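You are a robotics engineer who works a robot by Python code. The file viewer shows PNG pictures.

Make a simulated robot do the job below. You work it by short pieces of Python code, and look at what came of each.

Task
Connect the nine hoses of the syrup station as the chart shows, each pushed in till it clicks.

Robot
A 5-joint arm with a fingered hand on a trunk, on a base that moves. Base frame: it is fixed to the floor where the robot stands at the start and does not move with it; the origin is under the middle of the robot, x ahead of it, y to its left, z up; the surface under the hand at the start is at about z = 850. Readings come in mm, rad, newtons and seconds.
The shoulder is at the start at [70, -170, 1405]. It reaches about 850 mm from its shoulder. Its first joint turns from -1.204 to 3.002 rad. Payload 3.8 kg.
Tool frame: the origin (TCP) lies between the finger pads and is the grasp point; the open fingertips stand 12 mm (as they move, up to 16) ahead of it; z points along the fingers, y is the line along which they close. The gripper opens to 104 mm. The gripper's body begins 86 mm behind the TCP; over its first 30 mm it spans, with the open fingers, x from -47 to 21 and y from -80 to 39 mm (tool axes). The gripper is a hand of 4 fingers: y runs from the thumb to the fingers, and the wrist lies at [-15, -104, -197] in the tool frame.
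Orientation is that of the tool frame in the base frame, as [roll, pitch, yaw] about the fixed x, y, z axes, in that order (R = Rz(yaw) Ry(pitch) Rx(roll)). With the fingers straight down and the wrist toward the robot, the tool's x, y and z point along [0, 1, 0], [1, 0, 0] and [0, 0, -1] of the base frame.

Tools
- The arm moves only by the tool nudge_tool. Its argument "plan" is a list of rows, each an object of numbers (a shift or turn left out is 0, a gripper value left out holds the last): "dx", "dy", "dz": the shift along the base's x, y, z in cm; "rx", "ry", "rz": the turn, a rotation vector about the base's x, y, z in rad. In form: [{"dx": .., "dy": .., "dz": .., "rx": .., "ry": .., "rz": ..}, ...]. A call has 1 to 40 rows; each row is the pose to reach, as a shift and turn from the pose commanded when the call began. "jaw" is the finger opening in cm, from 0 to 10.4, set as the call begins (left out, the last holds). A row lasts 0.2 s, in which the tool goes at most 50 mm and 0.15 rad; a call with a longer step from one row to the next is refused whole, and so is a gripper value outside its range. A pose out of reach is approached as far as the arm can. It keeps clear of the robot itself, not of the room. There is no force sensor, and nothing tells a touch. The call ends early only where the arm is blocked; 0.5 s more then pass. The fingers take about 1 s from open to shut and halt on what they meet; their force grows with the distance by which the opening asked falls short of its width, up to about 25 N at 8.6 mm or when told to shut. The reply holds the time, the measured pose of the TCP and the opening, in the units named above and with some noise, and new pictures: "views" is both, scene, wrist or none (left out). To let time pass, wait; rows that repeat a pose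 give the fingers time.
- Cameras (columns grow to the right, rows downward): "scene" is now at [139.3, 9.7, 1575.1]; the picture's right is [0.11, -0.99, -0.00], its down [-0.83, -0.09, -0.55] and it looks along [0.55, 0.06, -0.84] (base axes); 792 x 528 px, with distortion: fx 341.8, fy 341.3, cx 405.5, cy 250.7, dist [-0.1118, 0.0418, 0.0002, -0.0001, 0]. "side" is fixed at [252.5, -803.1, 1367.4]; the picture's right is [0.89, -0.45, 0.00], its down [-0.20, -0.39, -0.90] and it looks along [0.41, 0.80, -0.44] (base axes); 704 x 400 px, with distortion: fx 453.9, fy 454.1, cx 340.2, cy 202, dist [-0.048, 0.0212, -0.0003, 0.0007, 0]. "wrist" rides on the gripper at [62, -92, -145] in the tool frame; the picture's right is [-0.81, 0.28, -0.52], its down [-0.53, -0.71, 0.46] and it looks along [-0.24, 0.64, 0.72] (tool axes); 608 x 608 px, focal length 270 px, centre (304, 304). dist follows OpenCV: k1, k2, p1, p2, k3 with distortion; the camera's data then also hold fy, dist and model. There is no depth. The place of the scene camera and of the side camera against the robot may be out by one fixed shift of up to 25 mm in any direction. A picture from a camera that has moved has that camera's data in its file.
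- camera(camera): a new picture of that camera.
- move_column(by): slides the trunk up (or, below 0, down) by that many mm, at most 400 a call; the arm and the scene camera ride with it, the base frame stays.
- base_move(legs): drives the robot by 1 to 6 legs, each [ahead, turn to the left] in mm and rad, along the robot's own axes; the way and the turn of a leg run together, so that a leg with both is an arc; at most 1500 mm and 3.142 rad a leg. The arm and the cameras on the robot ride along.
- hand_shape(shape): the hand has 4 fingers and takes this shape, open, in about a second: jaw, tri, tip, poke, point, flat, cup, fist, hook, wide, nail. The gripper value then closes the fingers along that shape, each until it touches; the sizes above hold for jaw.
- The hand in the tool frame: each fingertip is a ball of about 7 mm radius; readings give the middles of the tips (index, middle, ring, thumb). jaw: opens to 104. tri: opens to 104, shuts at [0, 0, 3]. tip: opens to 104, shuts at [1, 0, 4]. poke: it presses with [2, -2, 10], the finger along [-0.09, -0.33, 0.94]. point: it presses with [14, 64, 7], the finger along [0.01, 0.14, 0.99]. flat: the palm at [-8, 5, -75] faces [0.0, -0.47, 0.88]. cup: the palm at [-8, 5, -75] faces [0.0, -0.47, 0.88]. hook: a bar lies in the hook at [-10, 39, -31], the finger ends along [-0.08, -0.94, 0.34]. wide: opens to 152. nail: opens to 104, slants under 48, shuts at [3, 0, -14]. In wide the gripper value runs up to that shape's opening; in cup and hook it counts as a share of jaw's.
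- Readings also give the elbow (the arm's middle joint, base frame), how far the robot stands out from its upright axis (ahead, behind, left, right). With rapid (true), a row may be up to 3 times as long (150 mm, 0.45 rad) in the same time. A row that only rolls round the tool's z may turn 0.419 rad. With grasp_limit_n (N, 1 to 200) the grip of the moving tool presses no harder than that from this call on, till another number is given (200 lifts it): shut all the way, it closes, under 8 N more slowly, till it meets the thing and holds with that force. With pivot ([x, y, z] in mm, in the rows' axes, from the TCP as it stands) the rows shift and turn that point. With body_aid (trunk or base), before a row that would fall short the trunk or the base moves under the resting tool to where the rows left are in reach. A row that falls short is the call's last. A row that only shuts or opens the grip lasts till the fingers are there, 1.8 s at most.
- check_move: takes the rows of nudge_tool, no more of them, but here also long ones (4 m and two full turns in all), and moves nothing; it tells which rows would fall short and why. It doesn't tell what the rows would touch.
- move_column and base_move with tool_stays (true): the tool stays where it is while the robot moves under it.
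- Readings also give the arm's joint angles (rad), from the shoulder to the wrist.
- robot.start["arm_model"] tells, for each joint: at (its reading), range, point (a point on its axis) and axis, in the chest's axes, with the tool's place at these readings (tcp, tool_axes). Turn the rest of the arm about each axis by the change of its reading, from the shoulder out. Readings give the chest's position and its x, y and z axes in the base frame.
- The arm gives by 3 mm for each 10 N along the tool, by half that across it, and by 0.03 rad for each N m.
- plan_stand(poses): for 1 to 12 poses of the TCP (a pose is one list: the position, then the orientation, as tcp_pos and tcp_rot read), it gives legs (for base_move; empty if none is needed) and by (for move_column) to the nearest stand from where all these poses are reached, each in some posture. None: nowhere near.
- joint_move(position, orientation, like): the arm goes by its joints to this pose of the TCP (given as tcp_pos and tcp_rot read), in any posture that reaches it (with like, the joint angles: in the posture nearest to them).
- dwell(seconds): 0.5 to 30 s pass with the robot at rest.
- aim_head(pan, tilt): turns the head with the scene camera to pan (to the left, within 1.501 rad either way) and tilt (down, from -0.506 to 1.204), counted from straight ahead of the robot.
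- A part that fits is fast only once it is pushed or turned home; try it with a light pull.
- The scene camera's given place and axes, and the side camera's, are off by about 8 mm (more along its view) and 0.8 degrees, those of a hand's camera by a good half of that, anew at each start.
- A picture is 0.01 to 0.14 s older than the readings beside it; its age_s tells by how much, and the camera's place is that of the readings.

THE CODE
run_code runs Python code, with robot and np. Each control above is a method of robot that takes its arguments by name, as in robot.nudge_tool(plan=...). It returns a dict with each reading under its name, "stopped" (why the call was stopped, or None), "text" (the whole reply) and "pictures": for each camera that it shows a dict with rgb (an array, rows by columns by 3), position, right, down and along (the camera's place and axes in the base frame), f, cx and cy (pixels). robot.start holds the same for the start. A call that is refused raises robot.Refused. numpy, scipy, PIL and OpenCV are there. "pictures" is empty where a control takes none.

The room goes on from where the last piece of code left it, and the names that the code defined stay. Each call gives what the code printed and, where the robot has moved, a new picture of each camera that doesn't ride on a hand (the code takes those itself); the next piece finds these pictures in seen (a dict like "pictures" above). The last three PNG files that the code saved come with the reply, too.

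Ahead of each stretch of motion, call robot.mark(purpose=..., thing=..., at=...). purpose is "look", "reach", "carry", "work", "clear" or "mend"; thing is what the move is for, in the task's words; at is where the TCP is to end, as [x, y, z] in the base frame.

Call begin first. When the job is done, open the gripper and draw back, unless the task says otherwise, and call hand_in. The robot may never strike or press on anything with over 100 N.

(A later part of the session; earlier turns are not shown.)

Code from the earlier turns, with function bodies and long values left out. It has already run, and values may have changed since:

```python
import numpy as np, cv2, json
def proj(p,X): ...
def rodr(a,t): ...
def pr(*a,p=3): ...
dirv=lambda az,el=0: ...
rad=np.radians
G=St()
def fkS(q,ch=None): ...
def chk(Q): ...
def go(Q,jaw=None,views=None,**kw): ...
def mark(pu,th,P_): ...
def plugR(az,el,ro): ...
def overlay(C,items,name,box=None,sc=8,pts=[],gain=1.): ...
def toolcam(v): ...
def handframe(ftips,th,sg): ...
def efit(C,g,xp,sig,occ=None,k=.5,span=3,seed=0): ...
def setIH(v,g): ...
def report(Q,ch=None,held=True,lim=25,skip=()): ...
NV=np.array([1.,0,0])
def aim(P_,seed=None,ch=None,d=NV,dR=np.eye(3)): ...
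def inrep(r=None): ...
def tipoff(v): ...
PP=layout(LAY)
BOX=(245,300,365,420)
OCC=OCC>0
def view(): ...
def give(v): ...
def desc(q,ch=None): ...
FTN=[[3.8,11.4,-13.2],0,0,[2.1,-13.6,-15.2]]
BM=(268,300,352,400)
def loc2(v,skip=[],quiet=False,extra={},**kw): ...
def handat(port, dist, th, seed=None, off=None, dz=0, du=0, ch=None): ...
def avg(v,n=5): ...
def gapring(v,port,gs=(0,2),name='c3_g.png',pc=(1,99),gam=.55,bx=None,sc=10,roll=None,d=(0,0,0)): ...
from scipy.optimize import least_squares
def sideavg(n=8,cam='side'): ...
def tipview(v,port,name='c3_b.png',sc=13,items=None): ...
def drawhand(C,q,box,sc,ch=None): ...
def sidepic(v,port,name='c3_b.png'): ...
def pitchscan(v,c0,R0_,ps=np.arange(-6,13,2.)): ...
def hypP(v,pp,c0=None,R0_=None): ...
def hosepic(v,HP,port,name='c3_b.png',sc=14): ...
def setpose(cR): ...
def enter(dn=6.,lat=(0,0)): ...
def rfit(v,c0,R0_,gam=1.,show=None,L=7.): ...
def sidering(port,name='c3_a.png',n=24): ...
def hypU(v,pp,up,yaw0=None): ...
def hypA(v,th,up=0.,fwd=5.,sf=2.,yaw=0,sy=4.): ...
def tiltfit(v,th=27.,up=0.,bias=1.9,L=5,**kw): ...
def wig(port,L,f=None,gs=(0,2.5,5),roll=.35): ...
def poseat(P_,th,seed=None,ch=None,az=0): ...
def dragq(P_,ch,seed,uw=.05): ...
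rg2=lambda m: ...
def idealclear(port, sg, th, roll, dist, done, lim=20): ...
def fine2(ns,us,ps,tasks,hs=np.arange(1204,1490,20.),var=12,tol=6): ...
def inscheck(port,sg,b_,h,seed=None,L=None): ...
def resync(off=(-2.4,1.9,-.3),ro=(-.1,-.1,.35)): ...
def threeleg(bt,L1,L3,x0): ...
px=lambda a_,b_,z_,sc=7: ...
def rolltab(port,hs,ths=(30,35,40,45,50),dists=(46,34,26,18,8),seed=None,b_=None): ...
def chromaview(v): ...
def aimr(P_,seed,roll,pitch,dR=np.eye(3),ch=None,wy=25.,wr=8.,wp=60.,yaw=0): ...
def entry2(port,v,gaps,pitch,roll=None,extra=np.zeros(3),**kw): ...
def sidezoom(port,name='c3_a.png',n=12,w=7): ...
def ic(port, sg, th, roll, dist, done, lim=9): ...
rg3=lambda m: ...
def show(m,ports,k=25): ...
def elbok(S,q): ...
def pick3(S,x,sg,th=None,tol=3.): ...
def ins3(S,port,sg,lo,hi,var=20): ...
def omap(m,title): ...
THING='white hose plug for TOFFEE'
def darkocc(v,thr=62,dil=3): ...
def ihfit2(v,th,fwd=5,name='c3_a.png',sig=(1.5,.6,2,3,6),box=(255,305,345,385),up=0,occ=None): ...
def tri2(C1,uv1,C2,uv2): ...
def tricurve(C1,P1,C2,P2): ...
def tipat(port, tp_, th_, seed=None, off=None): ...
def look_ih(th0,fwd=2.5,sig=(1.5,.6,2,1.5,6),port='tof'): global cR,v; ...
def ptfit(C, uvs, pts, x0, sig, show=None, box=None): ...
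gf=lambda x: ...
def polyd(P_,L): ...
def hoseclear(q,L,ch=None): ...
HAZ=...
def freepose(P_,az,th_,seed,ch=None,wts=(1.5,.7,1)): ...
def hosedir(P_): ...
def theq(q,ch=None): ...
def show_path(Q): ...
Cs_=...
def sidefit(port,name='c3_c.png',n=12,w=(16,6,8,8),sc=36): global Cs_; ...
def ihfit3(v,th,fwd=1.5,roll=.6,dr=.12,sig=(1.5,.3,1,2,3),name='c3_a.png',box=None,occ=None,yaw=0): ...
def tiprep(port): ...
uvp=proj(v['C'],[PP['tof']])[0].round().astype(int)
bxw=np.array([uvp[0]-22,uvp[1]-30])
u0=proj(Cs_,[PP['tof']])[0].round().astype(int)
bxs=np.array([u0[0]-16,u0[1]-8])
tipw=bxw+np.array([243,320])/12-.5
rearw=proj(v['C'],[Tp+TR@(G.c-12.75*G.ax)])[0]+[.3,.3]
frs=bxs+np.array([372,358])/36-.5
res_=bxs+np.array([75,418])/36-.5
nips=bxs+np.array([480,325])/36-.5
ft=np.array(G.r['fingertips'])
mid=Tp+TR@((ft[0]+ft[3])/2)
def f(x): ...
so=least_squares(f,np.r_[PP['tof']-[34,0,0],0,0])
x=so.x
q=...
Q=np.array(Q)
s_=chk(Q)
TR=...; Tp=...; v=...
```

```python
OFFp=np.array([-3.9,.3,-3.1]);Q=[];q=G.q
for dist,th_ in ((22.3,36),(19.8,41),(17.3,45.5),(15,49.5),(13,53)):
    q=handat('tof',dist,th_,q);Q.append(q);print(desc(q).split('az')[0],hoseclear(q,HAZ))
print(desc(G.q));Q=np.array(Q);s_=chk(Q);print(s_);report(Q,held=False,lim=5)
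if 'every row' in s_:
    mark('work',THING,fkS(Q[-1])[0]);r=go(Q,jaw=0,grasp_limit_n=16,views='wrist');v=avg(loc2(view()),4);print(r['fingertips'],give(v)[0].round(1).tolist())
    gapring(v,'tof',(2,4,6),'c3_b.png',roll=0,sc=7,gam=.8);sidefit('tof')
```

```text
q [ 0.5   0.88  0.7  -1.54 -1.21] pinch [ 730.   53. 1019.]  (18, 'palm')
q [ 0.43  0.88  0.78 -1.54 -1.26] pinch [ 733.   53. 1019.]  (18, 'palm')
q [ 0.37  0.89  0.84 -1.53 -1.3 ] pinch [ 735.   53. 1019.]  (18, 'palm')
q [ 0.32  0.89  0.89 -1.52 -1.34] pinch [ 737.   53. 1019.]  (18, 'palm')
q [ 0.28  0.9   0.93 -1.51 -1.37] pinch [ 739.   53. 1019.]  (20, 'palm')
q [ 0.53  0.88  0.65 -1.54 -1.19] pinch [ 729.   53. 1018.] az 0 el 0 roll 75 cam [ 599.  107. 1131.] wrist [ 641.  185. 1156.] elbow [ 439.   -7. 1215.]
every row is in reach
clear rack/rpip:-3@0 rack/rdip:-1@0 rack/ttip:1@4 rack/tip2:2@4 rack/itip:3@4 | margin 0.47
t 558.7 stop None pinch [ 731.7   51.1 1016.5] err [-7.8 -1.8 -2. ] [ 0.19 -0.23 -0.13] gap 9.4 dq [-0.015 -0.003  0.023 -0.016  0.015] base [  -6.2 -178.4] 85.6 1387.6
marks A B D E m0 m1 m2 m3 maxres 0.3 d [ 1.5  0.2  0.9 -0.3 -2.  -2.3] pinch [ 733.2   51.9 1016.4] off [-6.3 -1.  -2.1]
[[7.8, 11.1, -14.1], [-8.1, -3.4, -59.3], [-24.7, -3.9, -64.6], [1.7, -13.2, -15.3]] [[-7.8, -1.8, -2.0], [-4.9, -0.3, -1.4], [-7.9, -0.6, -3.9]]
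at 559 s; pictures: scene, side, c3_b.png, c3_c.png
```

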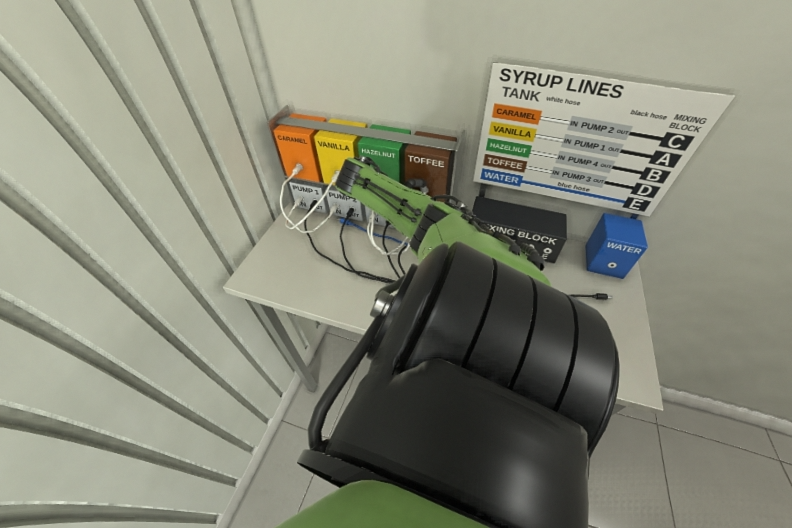

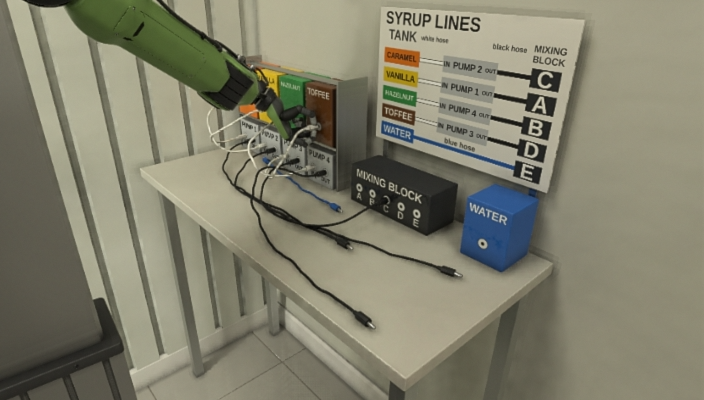

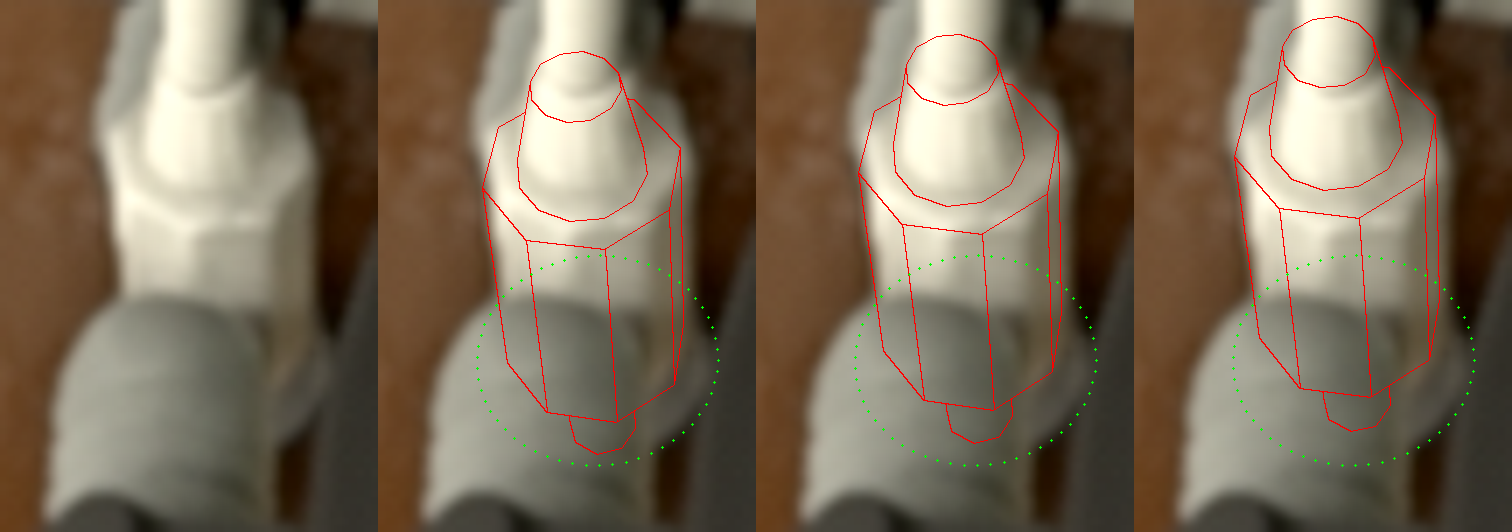

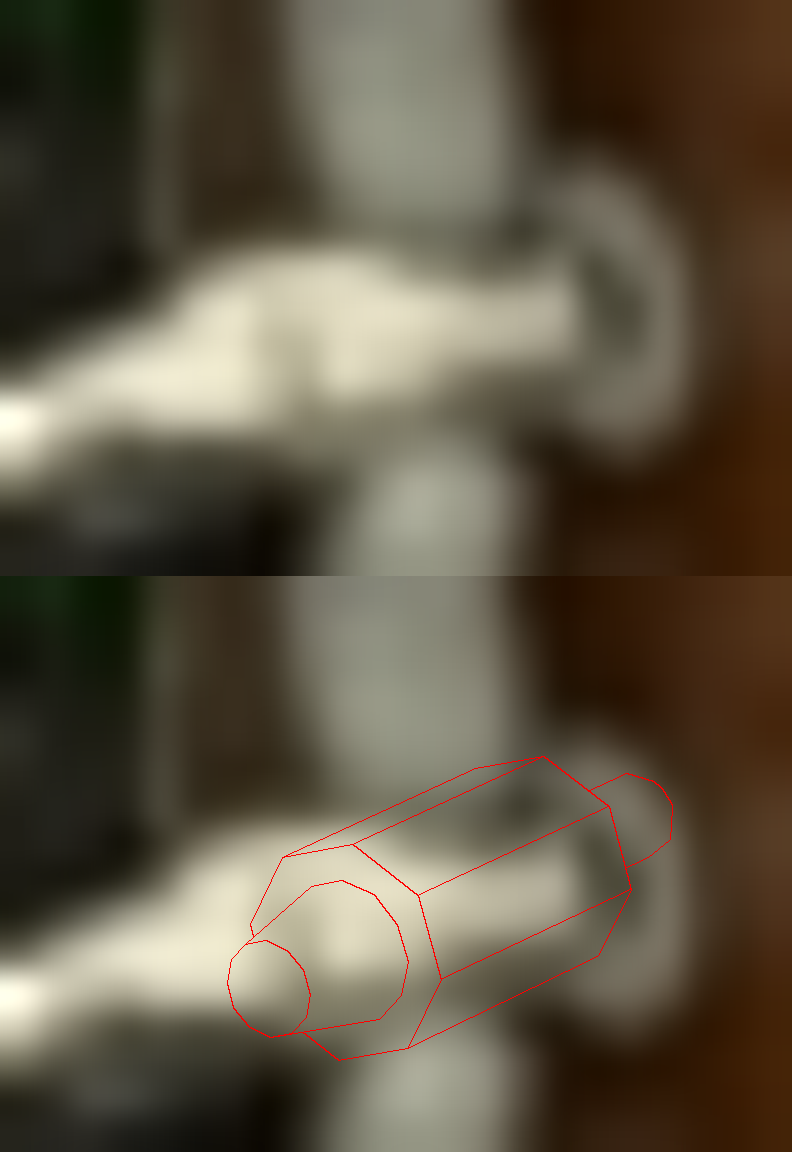

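```python
OFFp=np.array([-3.7,0.,-2.7]);Z0=OFFp.copy();Q=[];q=G.q
for dist,th_ in ((16,53),(16,53),(24,52),(32,51),(37.5,50)):
    q=handat('tof',dist,th_,q);Q.append(q)
Q=np.array(Q);s_=chk(Q);print(s_,hoseclear(Q[-1],HAZ))
if 'every row' in s_:
    mark('reach',THING,fkS(Q[-1])[0]);r=go(Q,jaw=2.2,grasp_limit_n=200,views='wrist');v=avg(loc2(view()),4);Tp,TR=v['T']
    pr('tips-port',[(Tp+TR@np.array(r['fingertips'][i])-PP['tof']).round(1) for i in (0,3)])
    gapring(v,'tof',(3,5,7),'c3_b.png',roll=0.3,sc=7,gam=.8,bx=(282,325,336,400));setIH(v,(PP['tof']-[17.5,0,0],plugR(0,0,.3)));sidefit('tof',w=(20,6,8,8),sc=32)
```

```text
every row is in reach (16, 'palm')
t 560.1 stop None pinch [ 710.9   53.9 1015.6] err [-3.9  0.7 -2.5] [-0.07  0.13 -0.25] gap 22.7 dq [-0.003 -0.004  0.01  -0.012  0.006] base [  -6.2 -178.4] 85.6 1387.6
marks A B D E m0 m1 m2 m3 lB maxres 0.27 d [ 1.5 -0.3  0.7 -0.2 -1.6 -0.2] pinch [ 712.1   52.9 1015.1] off [-2.7 -0.3 -3. ]
tips-port [array([-37.5,   0.6, -19.9]), array([-36.7,   0.5,  17. ])]
at 560 s; pictures: scene, side, c3_b.png, c3_c.png
```

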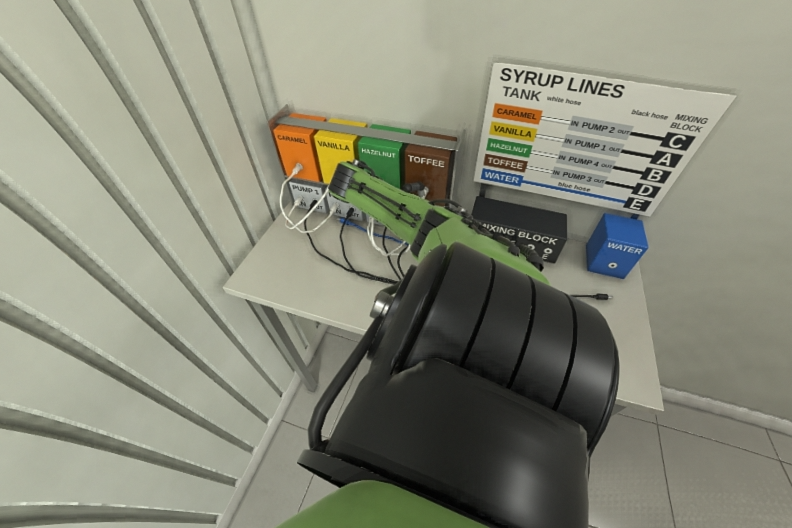

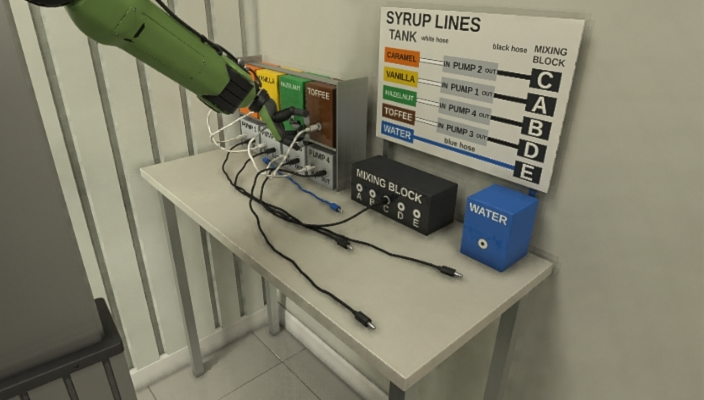

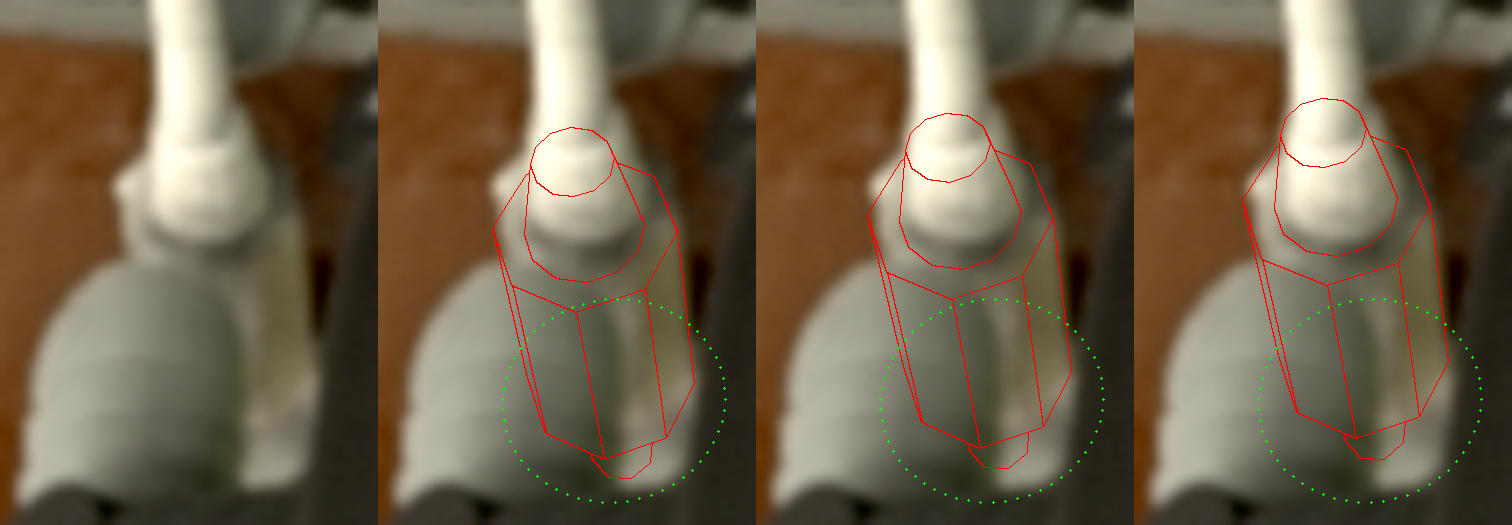

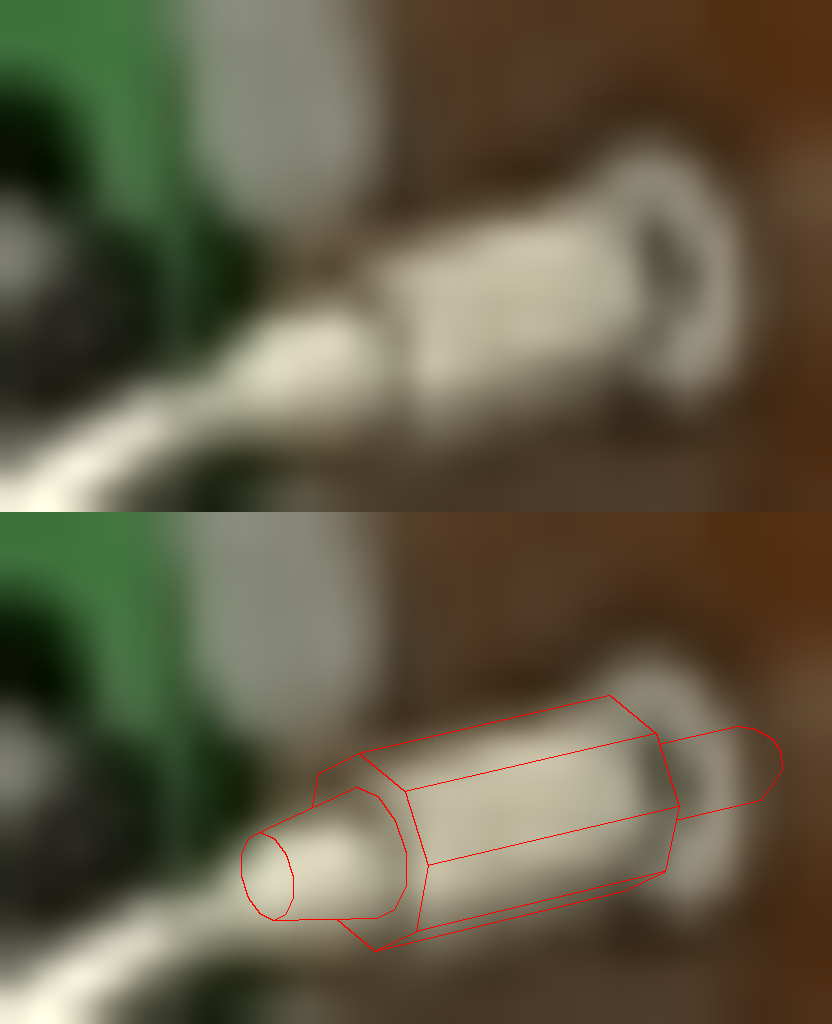

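```python
Z0=np.array([-3.0,-.1,-2.9]);q=handat('tof',39.3,50,G.q,off=Z0,dz=-.5,du=-.3)
mark('reach',THING,fkS(q)[0]);r=go([q]*3,jaw=0,grasp_limit_n=14);print(r['fingertips'][0],r['fingertips'][3])
Q=[];q=G.q
for dist in (37,34.5,32,29.5,27,25):
    q=handat('tof',dist,50,q,off=Z0,dz=-.3,du=-.3);Q.append(q)
Q=np.array(Q);s_=chk(Q);print(s_)
if 'every row' in s_ and r['finger_gap']<8:
    mark('work',THING,fkS(Q[-1])[0]);r=go(Q,jaw=0,grasp_limit_n=25,views='wrist');v=avg(loc2(view()),4);Tp,TR=v['T'];print(give(v)[0].round(1).tolist(),r['fingertips'][0],r['fingertips'][3])
    pr('tips-port',[(Tp+TR@np.array(r['fingertips'][i])-PP['tof']).round(1) for i in (0,3)])
    gapring(v,'tof',(0,2,4),'c3_b.png',roll=0.3,sc=7,gam=.8,bx=(282,320,336,395));setIH(v,(PP['tof']-[12.75,0,0],plugR(0,0,.3)));sidefit('tof',w=(20,6,8,8),sc=32)
```

```text
t 561.9 stop None pinch [ 707.7   52.8 1015.1] err [-4.6 -0.3 -2.7] [-0.01  0.08 -0.31] gap 4.8 dq [-0.005 -0.003  0.01  -0.01   0.008] base [  -6.2 -178.4] 85.6 1387.6
[4.7, 8.1, -13.0] [2.1, -10.5, -15.6]
every row is in reach
t 563.4 stop None pinch [ 712.7   51.8 1015. ] err [-14.   -1.3  -3. ] [-0.14  0.12 -0.56] gap 4.8 dq [-0.013 -0.012  0.026 -0.026  0.016] base [  -6.2 -178.4] 85.6 1387.6
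marks A B D E m0 m1 m2 m3 lB maxres 0.31 d [ 1.8  0.1  0.3 -0.1 -1.5 -0.1] pinch [ 713.5   51.4 1014.8] off [-13.1  -1.5  -3.2]
[[-13.9, -1.2, -3.0], [-9.5, 0.8, -4.4], [-16.0, -2.0, -4.0]] [5.1, 5.9, -15.8] [4.0, -9.2, -18.2]
tips-port [array([-37.8,  -1.7,  -7.6]), array([-38.7,  -0.7,   7.7])]
at 563 s; pictures: scene, side, c3_b.png, c3_c.png
```

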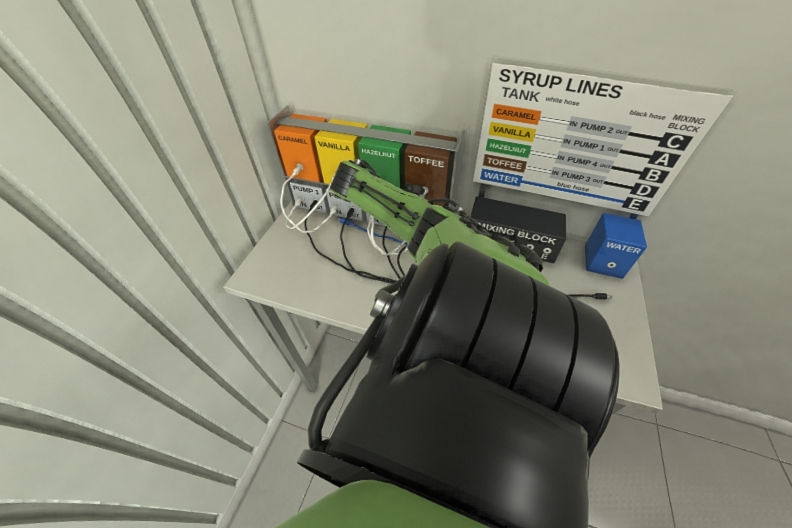

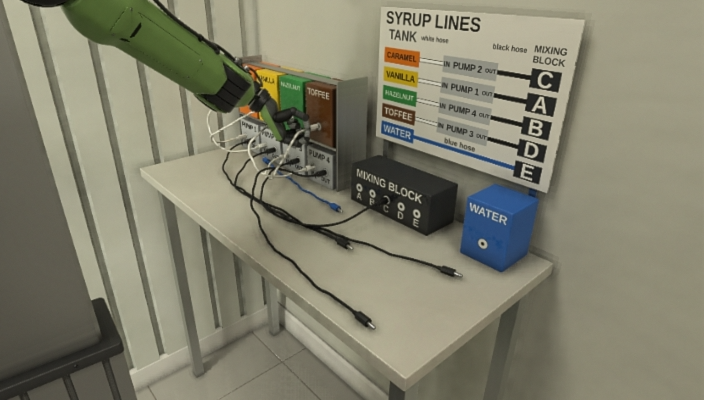

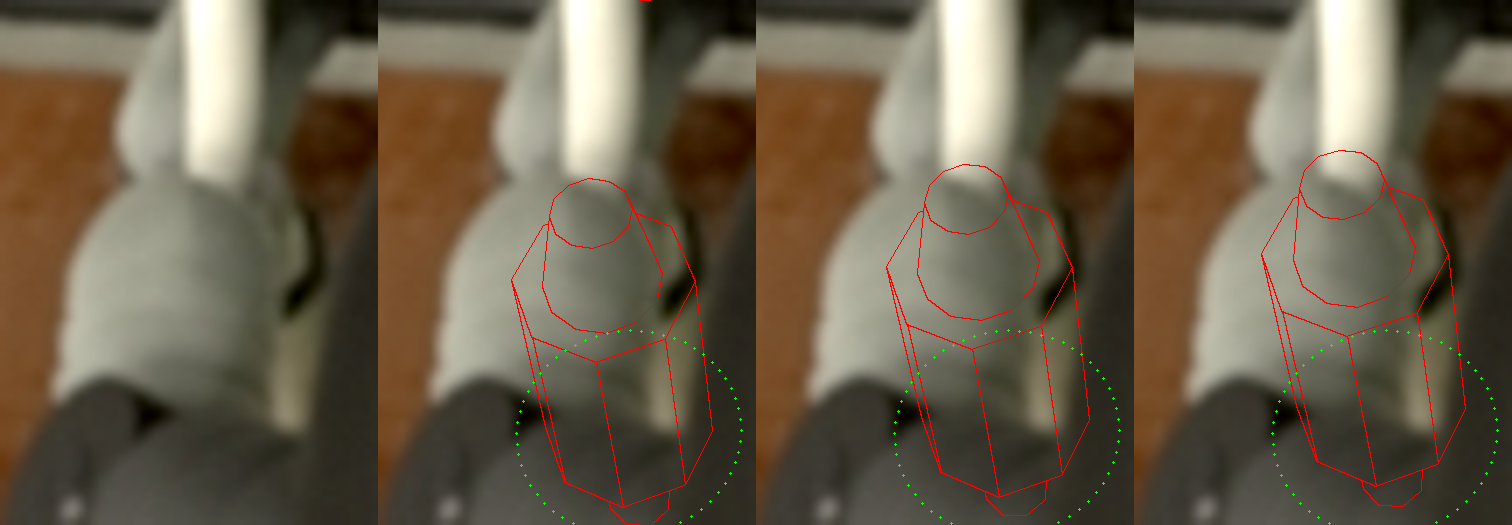

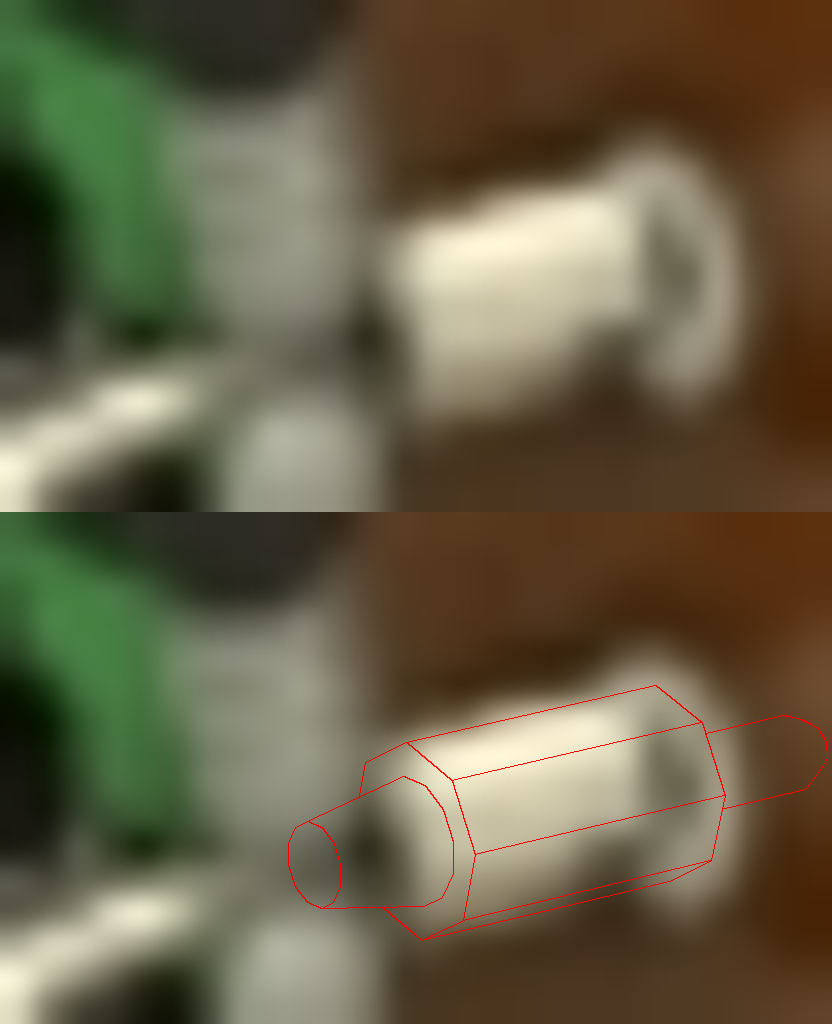

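```python
Q=[handat('tof',32,50,G.q,off=Z0,dz=-.3,du=-.3)];Q.append(handat('tof',39,50,Q[-1],off=Z0,dz=-.3,du=-.3));Q=np.array(Q);print(chk(Q))
mark('mend',THING,fkS(Q[-1])[0]);r=go(Q)
Q=[];q=G.q
for dist,th_ in ((39,49),(39,43),(38.6,37),(38.3,32)):
    q=handat('tof',dist,th_,q,off=Z0,dz=-.6,du=.4);Q.append(q)
Q=np.array(Q);s_=chk(Q);print(s_,hoseclear(Q[-1],HAZ),Q[-1])
def tailview(port,gs=(3,5,7),c=17.5,bx=(270,315,336,395)):
    global v
    v=avg(loc2(view()),4);Tp,TR=v['T'];r=G.r;print(give(v)[0].round(1).tolist(),r['fingertips'][0],r['fingertips'][3])
    pr('tips-port',[(Tp+TR@np.array(r['fingertips'][i])-PP[port]).round(1) for i in (0,3)])
    gapring(v,port,gs,'c3_b.png',roll=0.3,sc=6,gam=.8,bx=bx);setIH(v,(PP[port]-[c,0,0],plugR(0,0,.3)));sidefit(port,w=(20,6,8,8),sc=32)
if 'every row' in s_:
    mark('mend',THING,fkS(Q[-1])[0]);r=go(Q,jaw=1.6,grasp_limit_n=200,views='wrist');tailview('tof')
```

```text
every row is in reach
t 564.3 stop None pinch [ 710.6   50.6 1015.2] err [-2.  -2.4 -2.7] [ 0.1  -0.23 -0.2 ] gap 1.9 dq [-0.008 -0.003  0.011 -0.006  0.012] base [  -6.2 -178.4] 85.6 1387.6
every row is in reach (17, 'palm') [ 0.5   0.86  0.71 -1.61 -1.16]
t 565.6 stop None pinch [ 709.1   53.5 1013.5] err [-4.3 -0.2 -4.1] [-0.16  0.04 -0.11] gap 17.7 dq [-0.007 -0.004  0.009 -0.01   0.007] base [  -6.2 -178.4] 85.6 1387.6
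marks A B D E m0 maxres 0.25 d [ 1.2 -0.4  1.8 -1.3 -1.  -0.7] pinch [ 710.5   53.7 1014.8] off [-2.8  0.  -2.9]
[[-4.2, -0.2, -4.2], [-3.1, 0.0, -1.5], [-3.7, 1.0, -5.2]] [3.7, 16.0, -14.4] [1.5, -16.5, -15.3]
tips-port [array([-38.6,   4.1, -17.4]), array([-37.7,  -1.2,  14.8])]
at 566 s; pictures: scene, side, c3_b.png, c3_c.png
```

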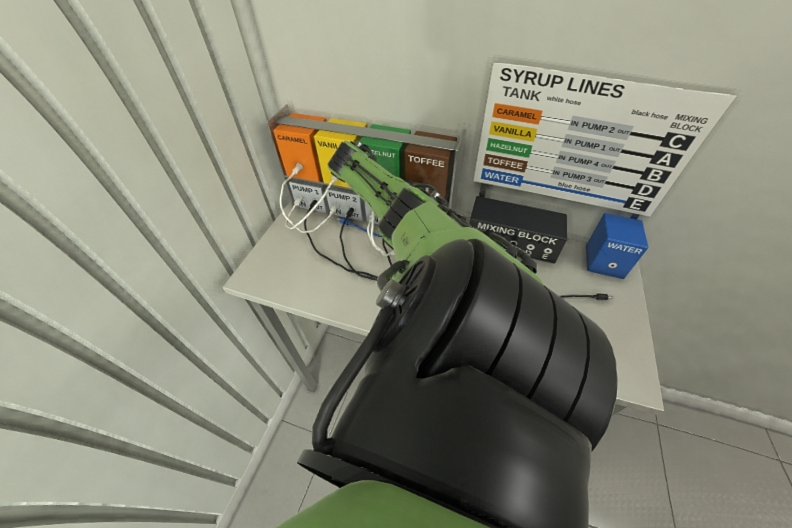

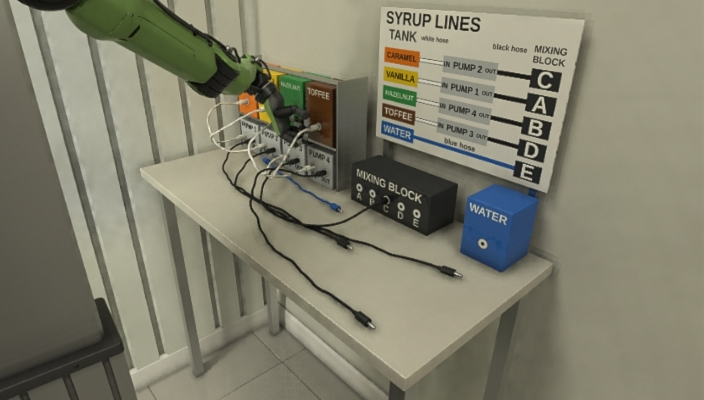

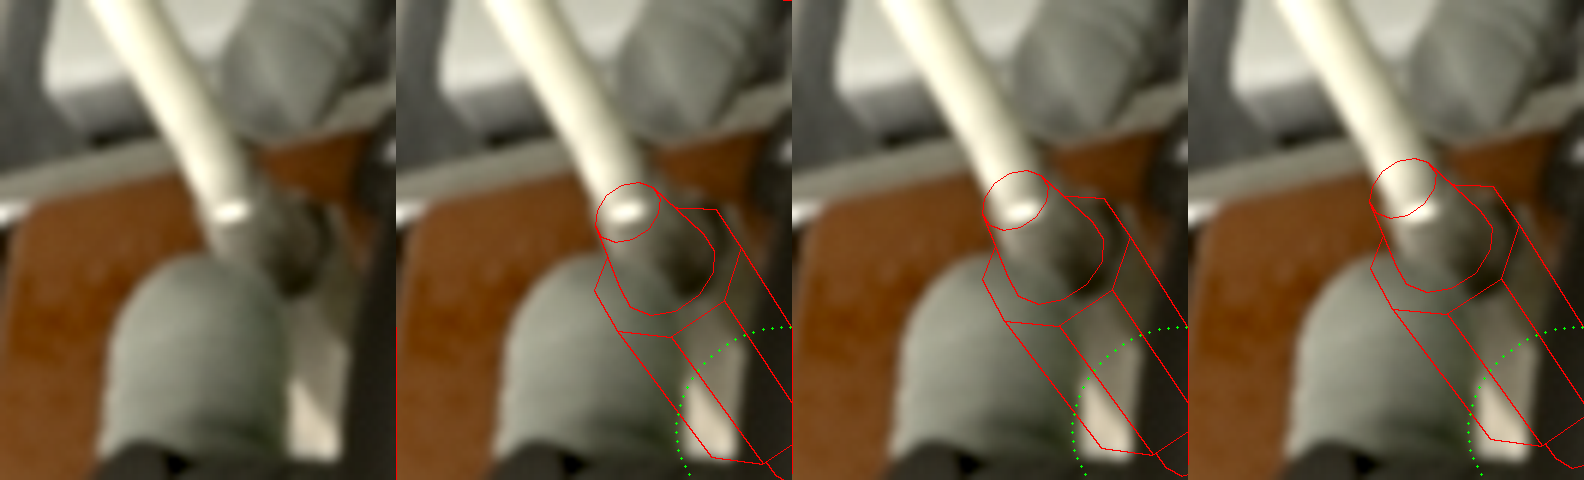

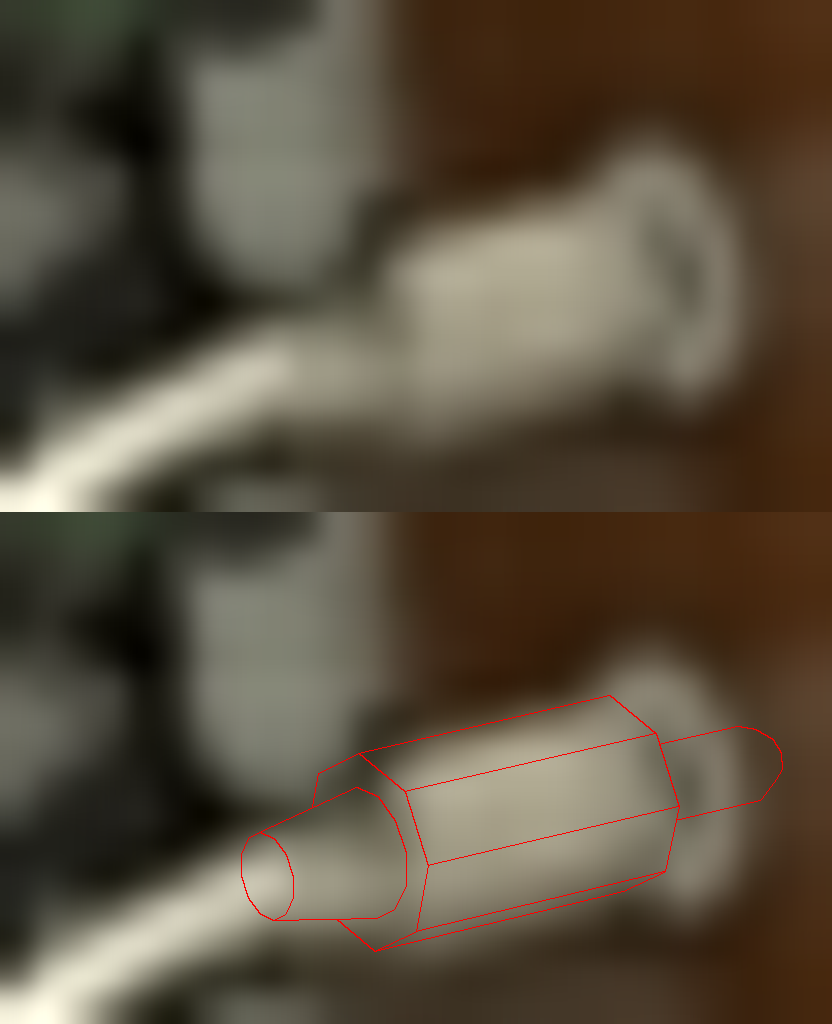

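```python
q=handat('tof',37.5,32,G.q,off=Z0,dz=-.4,du=.2)
mark('work',THING,fkS(q)[0]);r=go([q]*2,jaw=0,grasp_limit_n=16);print(r['fingertips'][0],r['fingertips'][3])
Q=[];q=G.q
for dist,du in ((35.5,.2),(33,0),(30.5,-.3),(28.5,-.6)):
    q=handat('tof',dist,32,q,off=Z0,dz=-.2,du=du);Q.append(q)
Q=np.array(Q);s_=chk(Q);print(s_)
if 'every row' in s_ and r['finger_gap']<9:
    mark('work',THING,fkS(Q[-1])[0]);r=go(Q,jaw=0,grasp_limit_n=25,views='wrist');tailview('tof',(0,2.5,5),12.75)
```

```text
t 566.5 stop None pinch [ 711.4   53.7 1015.3] err [-2.7  0.2 -2.6] [-0.05  0.08  0.08] gap 5.2 dq [-0.008 -0.006  0.011 -0.009  0.006] base [  -6.2 -178.4] 85.6 1387.6
[3.0, 9.1, -13.1] [2.3, -10.9, -15.3]
every row is in reach
t 567.8 stop None pinch [ 716.    53.4 1013. ] err [-7.2  0.6 -5. ] [-0.37 -0.01 -0.34] gap 3.2 dq [-0.012 -0.009  0.018 -0.019  0.016] base [  -6.2 -178.4] 85.6 1387.6
marks A B D E m0 maxres 0.18 d [ 0.5 -1.   1.7 -0.7 -0.7 -1.7] pinch [ 715.2   52.9 1013.9] off [-7.9  0.3 -4.2]
[[-7.1, 0.7, -5.1], [-6.4, 1.4, -3.2], [-9.6, 1.7, -6.7]] [4.0, 6.1, -14.4] [3.4, -9.9, -17.2]
tips-port [array([-34.3,   1.1,  -8.6]), array([-35.5,  -0.1,   7.5])]
at 568 s; pictures: scene, side, c3_b.png, c3_c.png
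```

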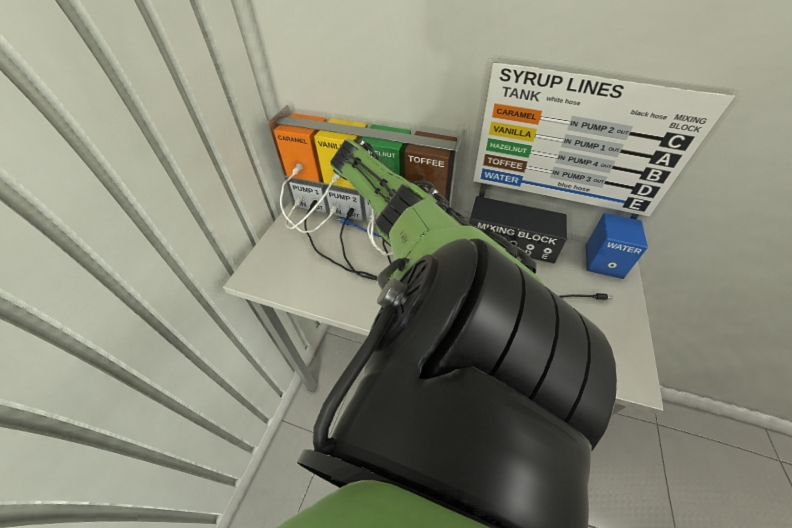

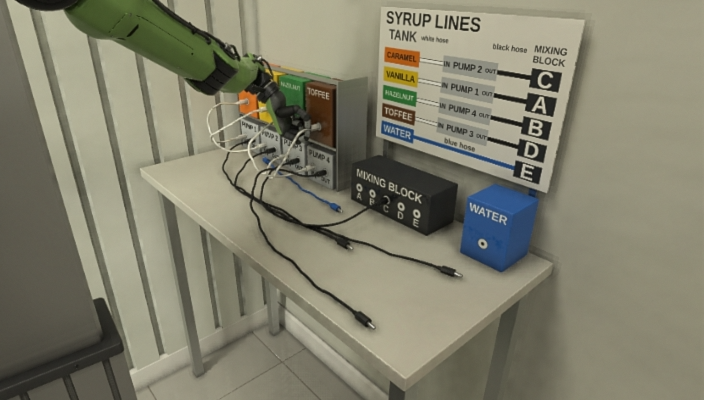

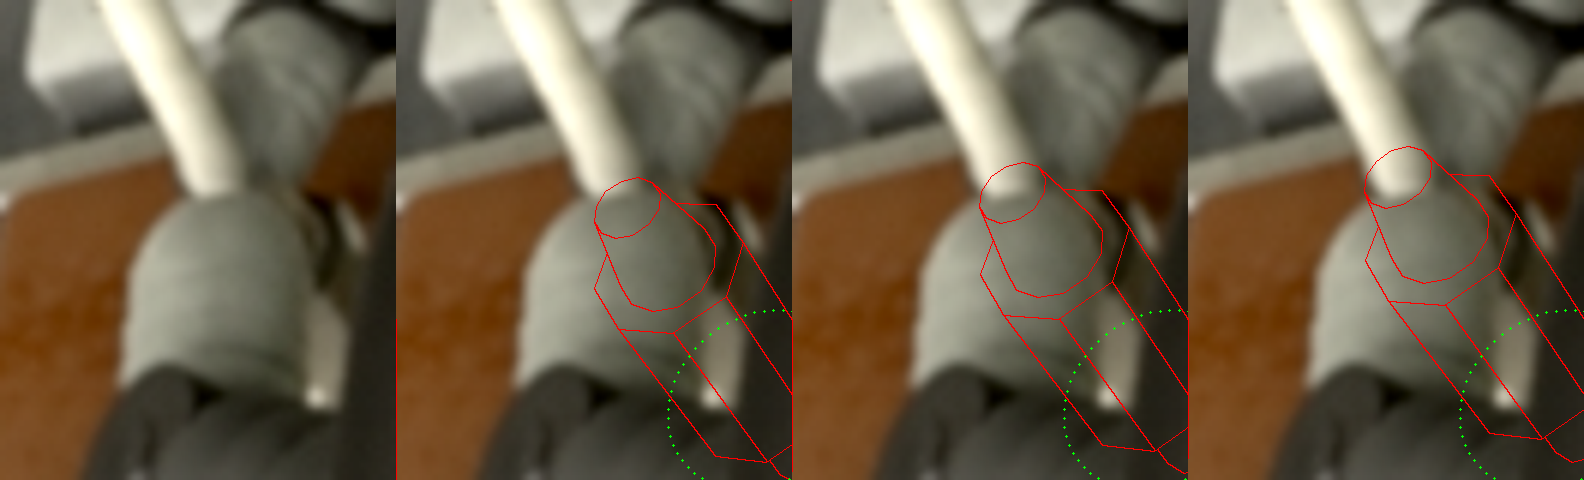

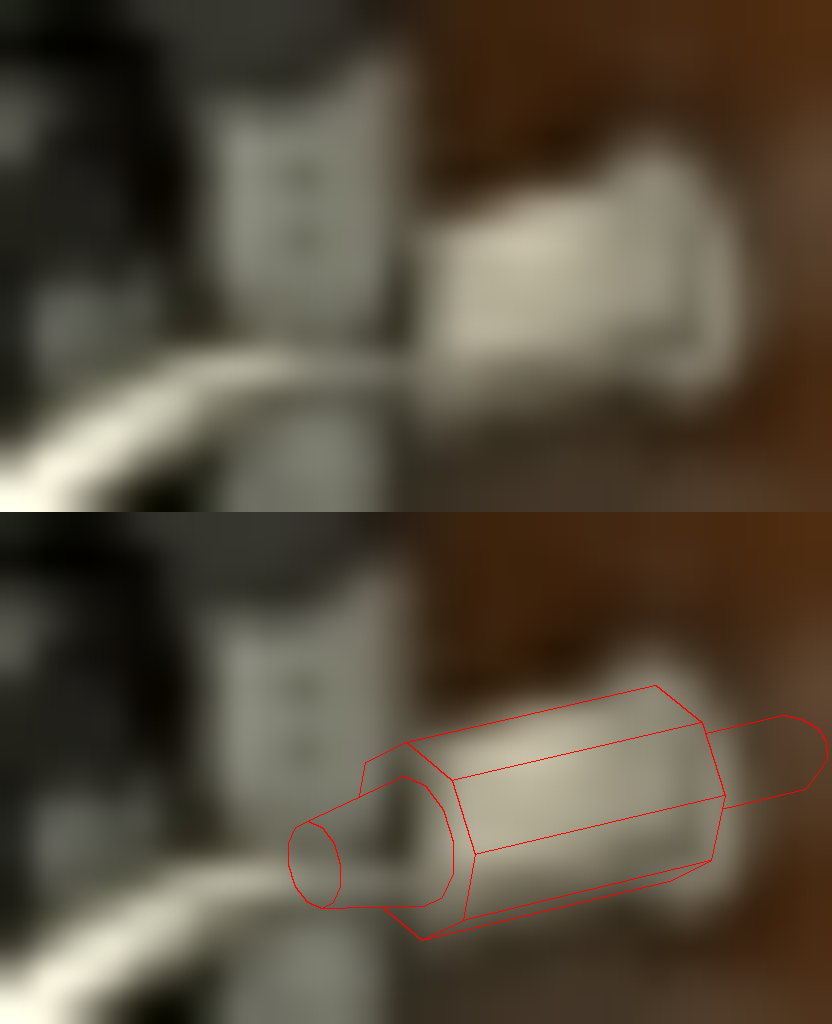

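```python
Q=[];q=G.q
for dist,du in ((26.5,-.8),(24.5,-1.0)):
    q=handat('tof',dist,33,q,off=Z0,dz=.2,du=du);Q.append(q)
Q=np.array(Q);s_=chk(Q);print(s_)
if 'every row' in s_:
    mark('work',THING,fkS(Q[-1])[0]);r=go(Q,views='wrist');tailview('tof',(0,2.5,5),12.75)
```

```text
every row is in reach
t 568.4 stop None pinch [ 716.5   52.2 1015.4] err [-10.7  -0.1  -3.1] [-0.46 -0.01 -0.15] gap 3.5 dq [-0.02  -0.013  0.028 -0.024  0.017] base [  -6.2 -178.4] 85.6 1387.6
marks A B D E m0 m2 maxres 0.24 d [-0.2 -0.6  0.6 -0.6 -0.6 -1.1] pinch [ 716.6   52.7 1014.5] off [-10.5   0.4  -4. ]
[[-10.7, -0.1, -3.1], [-8.5, 1.9, -4.8], [-9.9, 2.0, -6.0]] [4.1, 6.9, -14.3] [3.4, -9.9, -17.2]
tips-port [array([-32.9,   0.9,  -8.8]), array([-34.1,  -0.3,   8.2])]
at 568 s; pictures: scene, side, c3_b.png, c3_c.png
```

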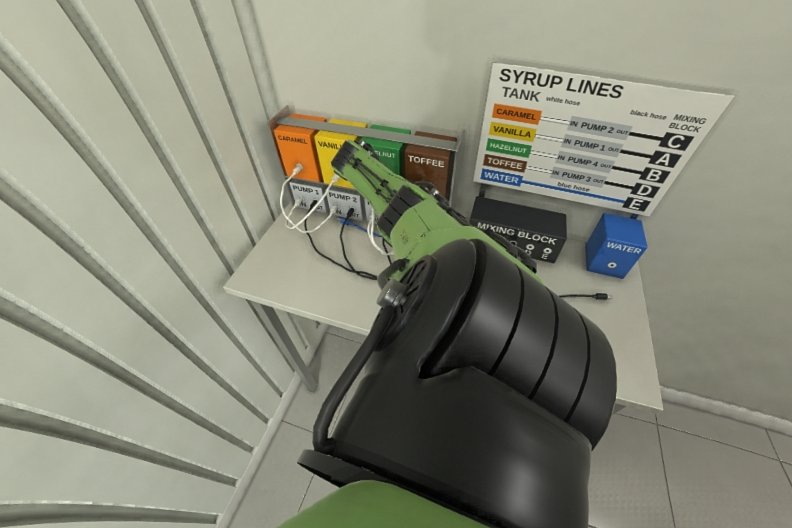

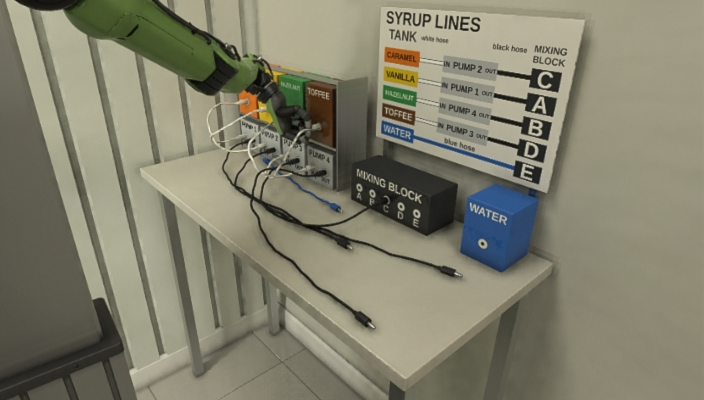

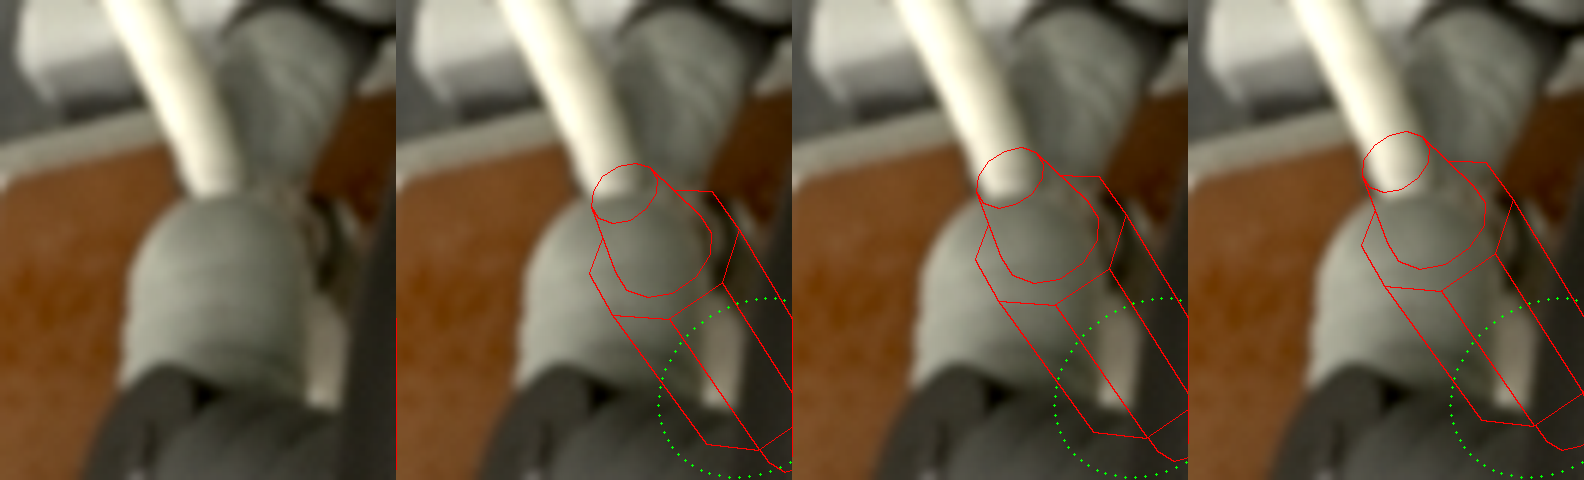

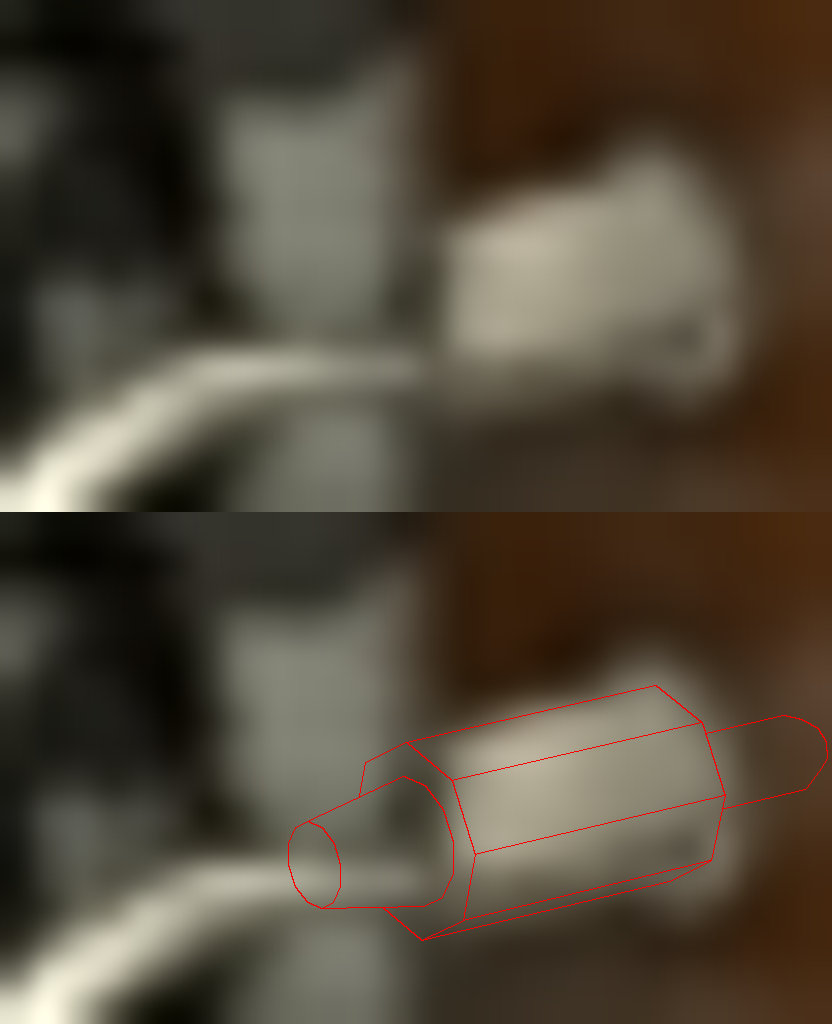

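```python
Q=[];q=G.q
for dist,du in ((28.5,-.5),(32.5,0),(35.5,.4),(38.5,.8)):
    q=handat('tof',dist,33,q,off=Z0,dz=0,du=du);Q.append(q)
Q=np.array(Q);s_=chk(Q);print(s_)
if 'every row' in s_:
    mark('work',THING,fkS(Q[-1])[0]);r=go(Q,jaw=0,grasp_limit_n=20,views='wrist');tailview('tof',(0,2.5,5),12.75)
```

```text
every row is in reach
t 569.5 stop None pinch [ 713.7   53.4 1014.1] err [ 0.6 -0.7 -4.1] [ 0.17 -0.27 -0.23] gap 1.1 dq [-0.005 -0.     0.009 -0.002  0.01 ] base [  -6.2 -178.4] 85.6 1387.6
marks A B D E m0 maxres 0.26 d [ 1.7 -0.6  1.3 -0.5 -1.1 -0.6] pinch [ 714.7   53.4 1015.4] off [ 1.5 -0.7 -2.9]
[[0.6, -0.7, -4.2], [-0.5, 0.6, 0.2], [-0.9, 0.5, -4.2]] [3.9, 7.2, -13.3] [2.2, -10.3, -15.8]
tips-port [array([-34.1,   0.8,  -8.4]), array([-34.4,  -0.1,   9.4])]
at 569 s; pictures: scene, side, c3_b.png, c3_c.png
```

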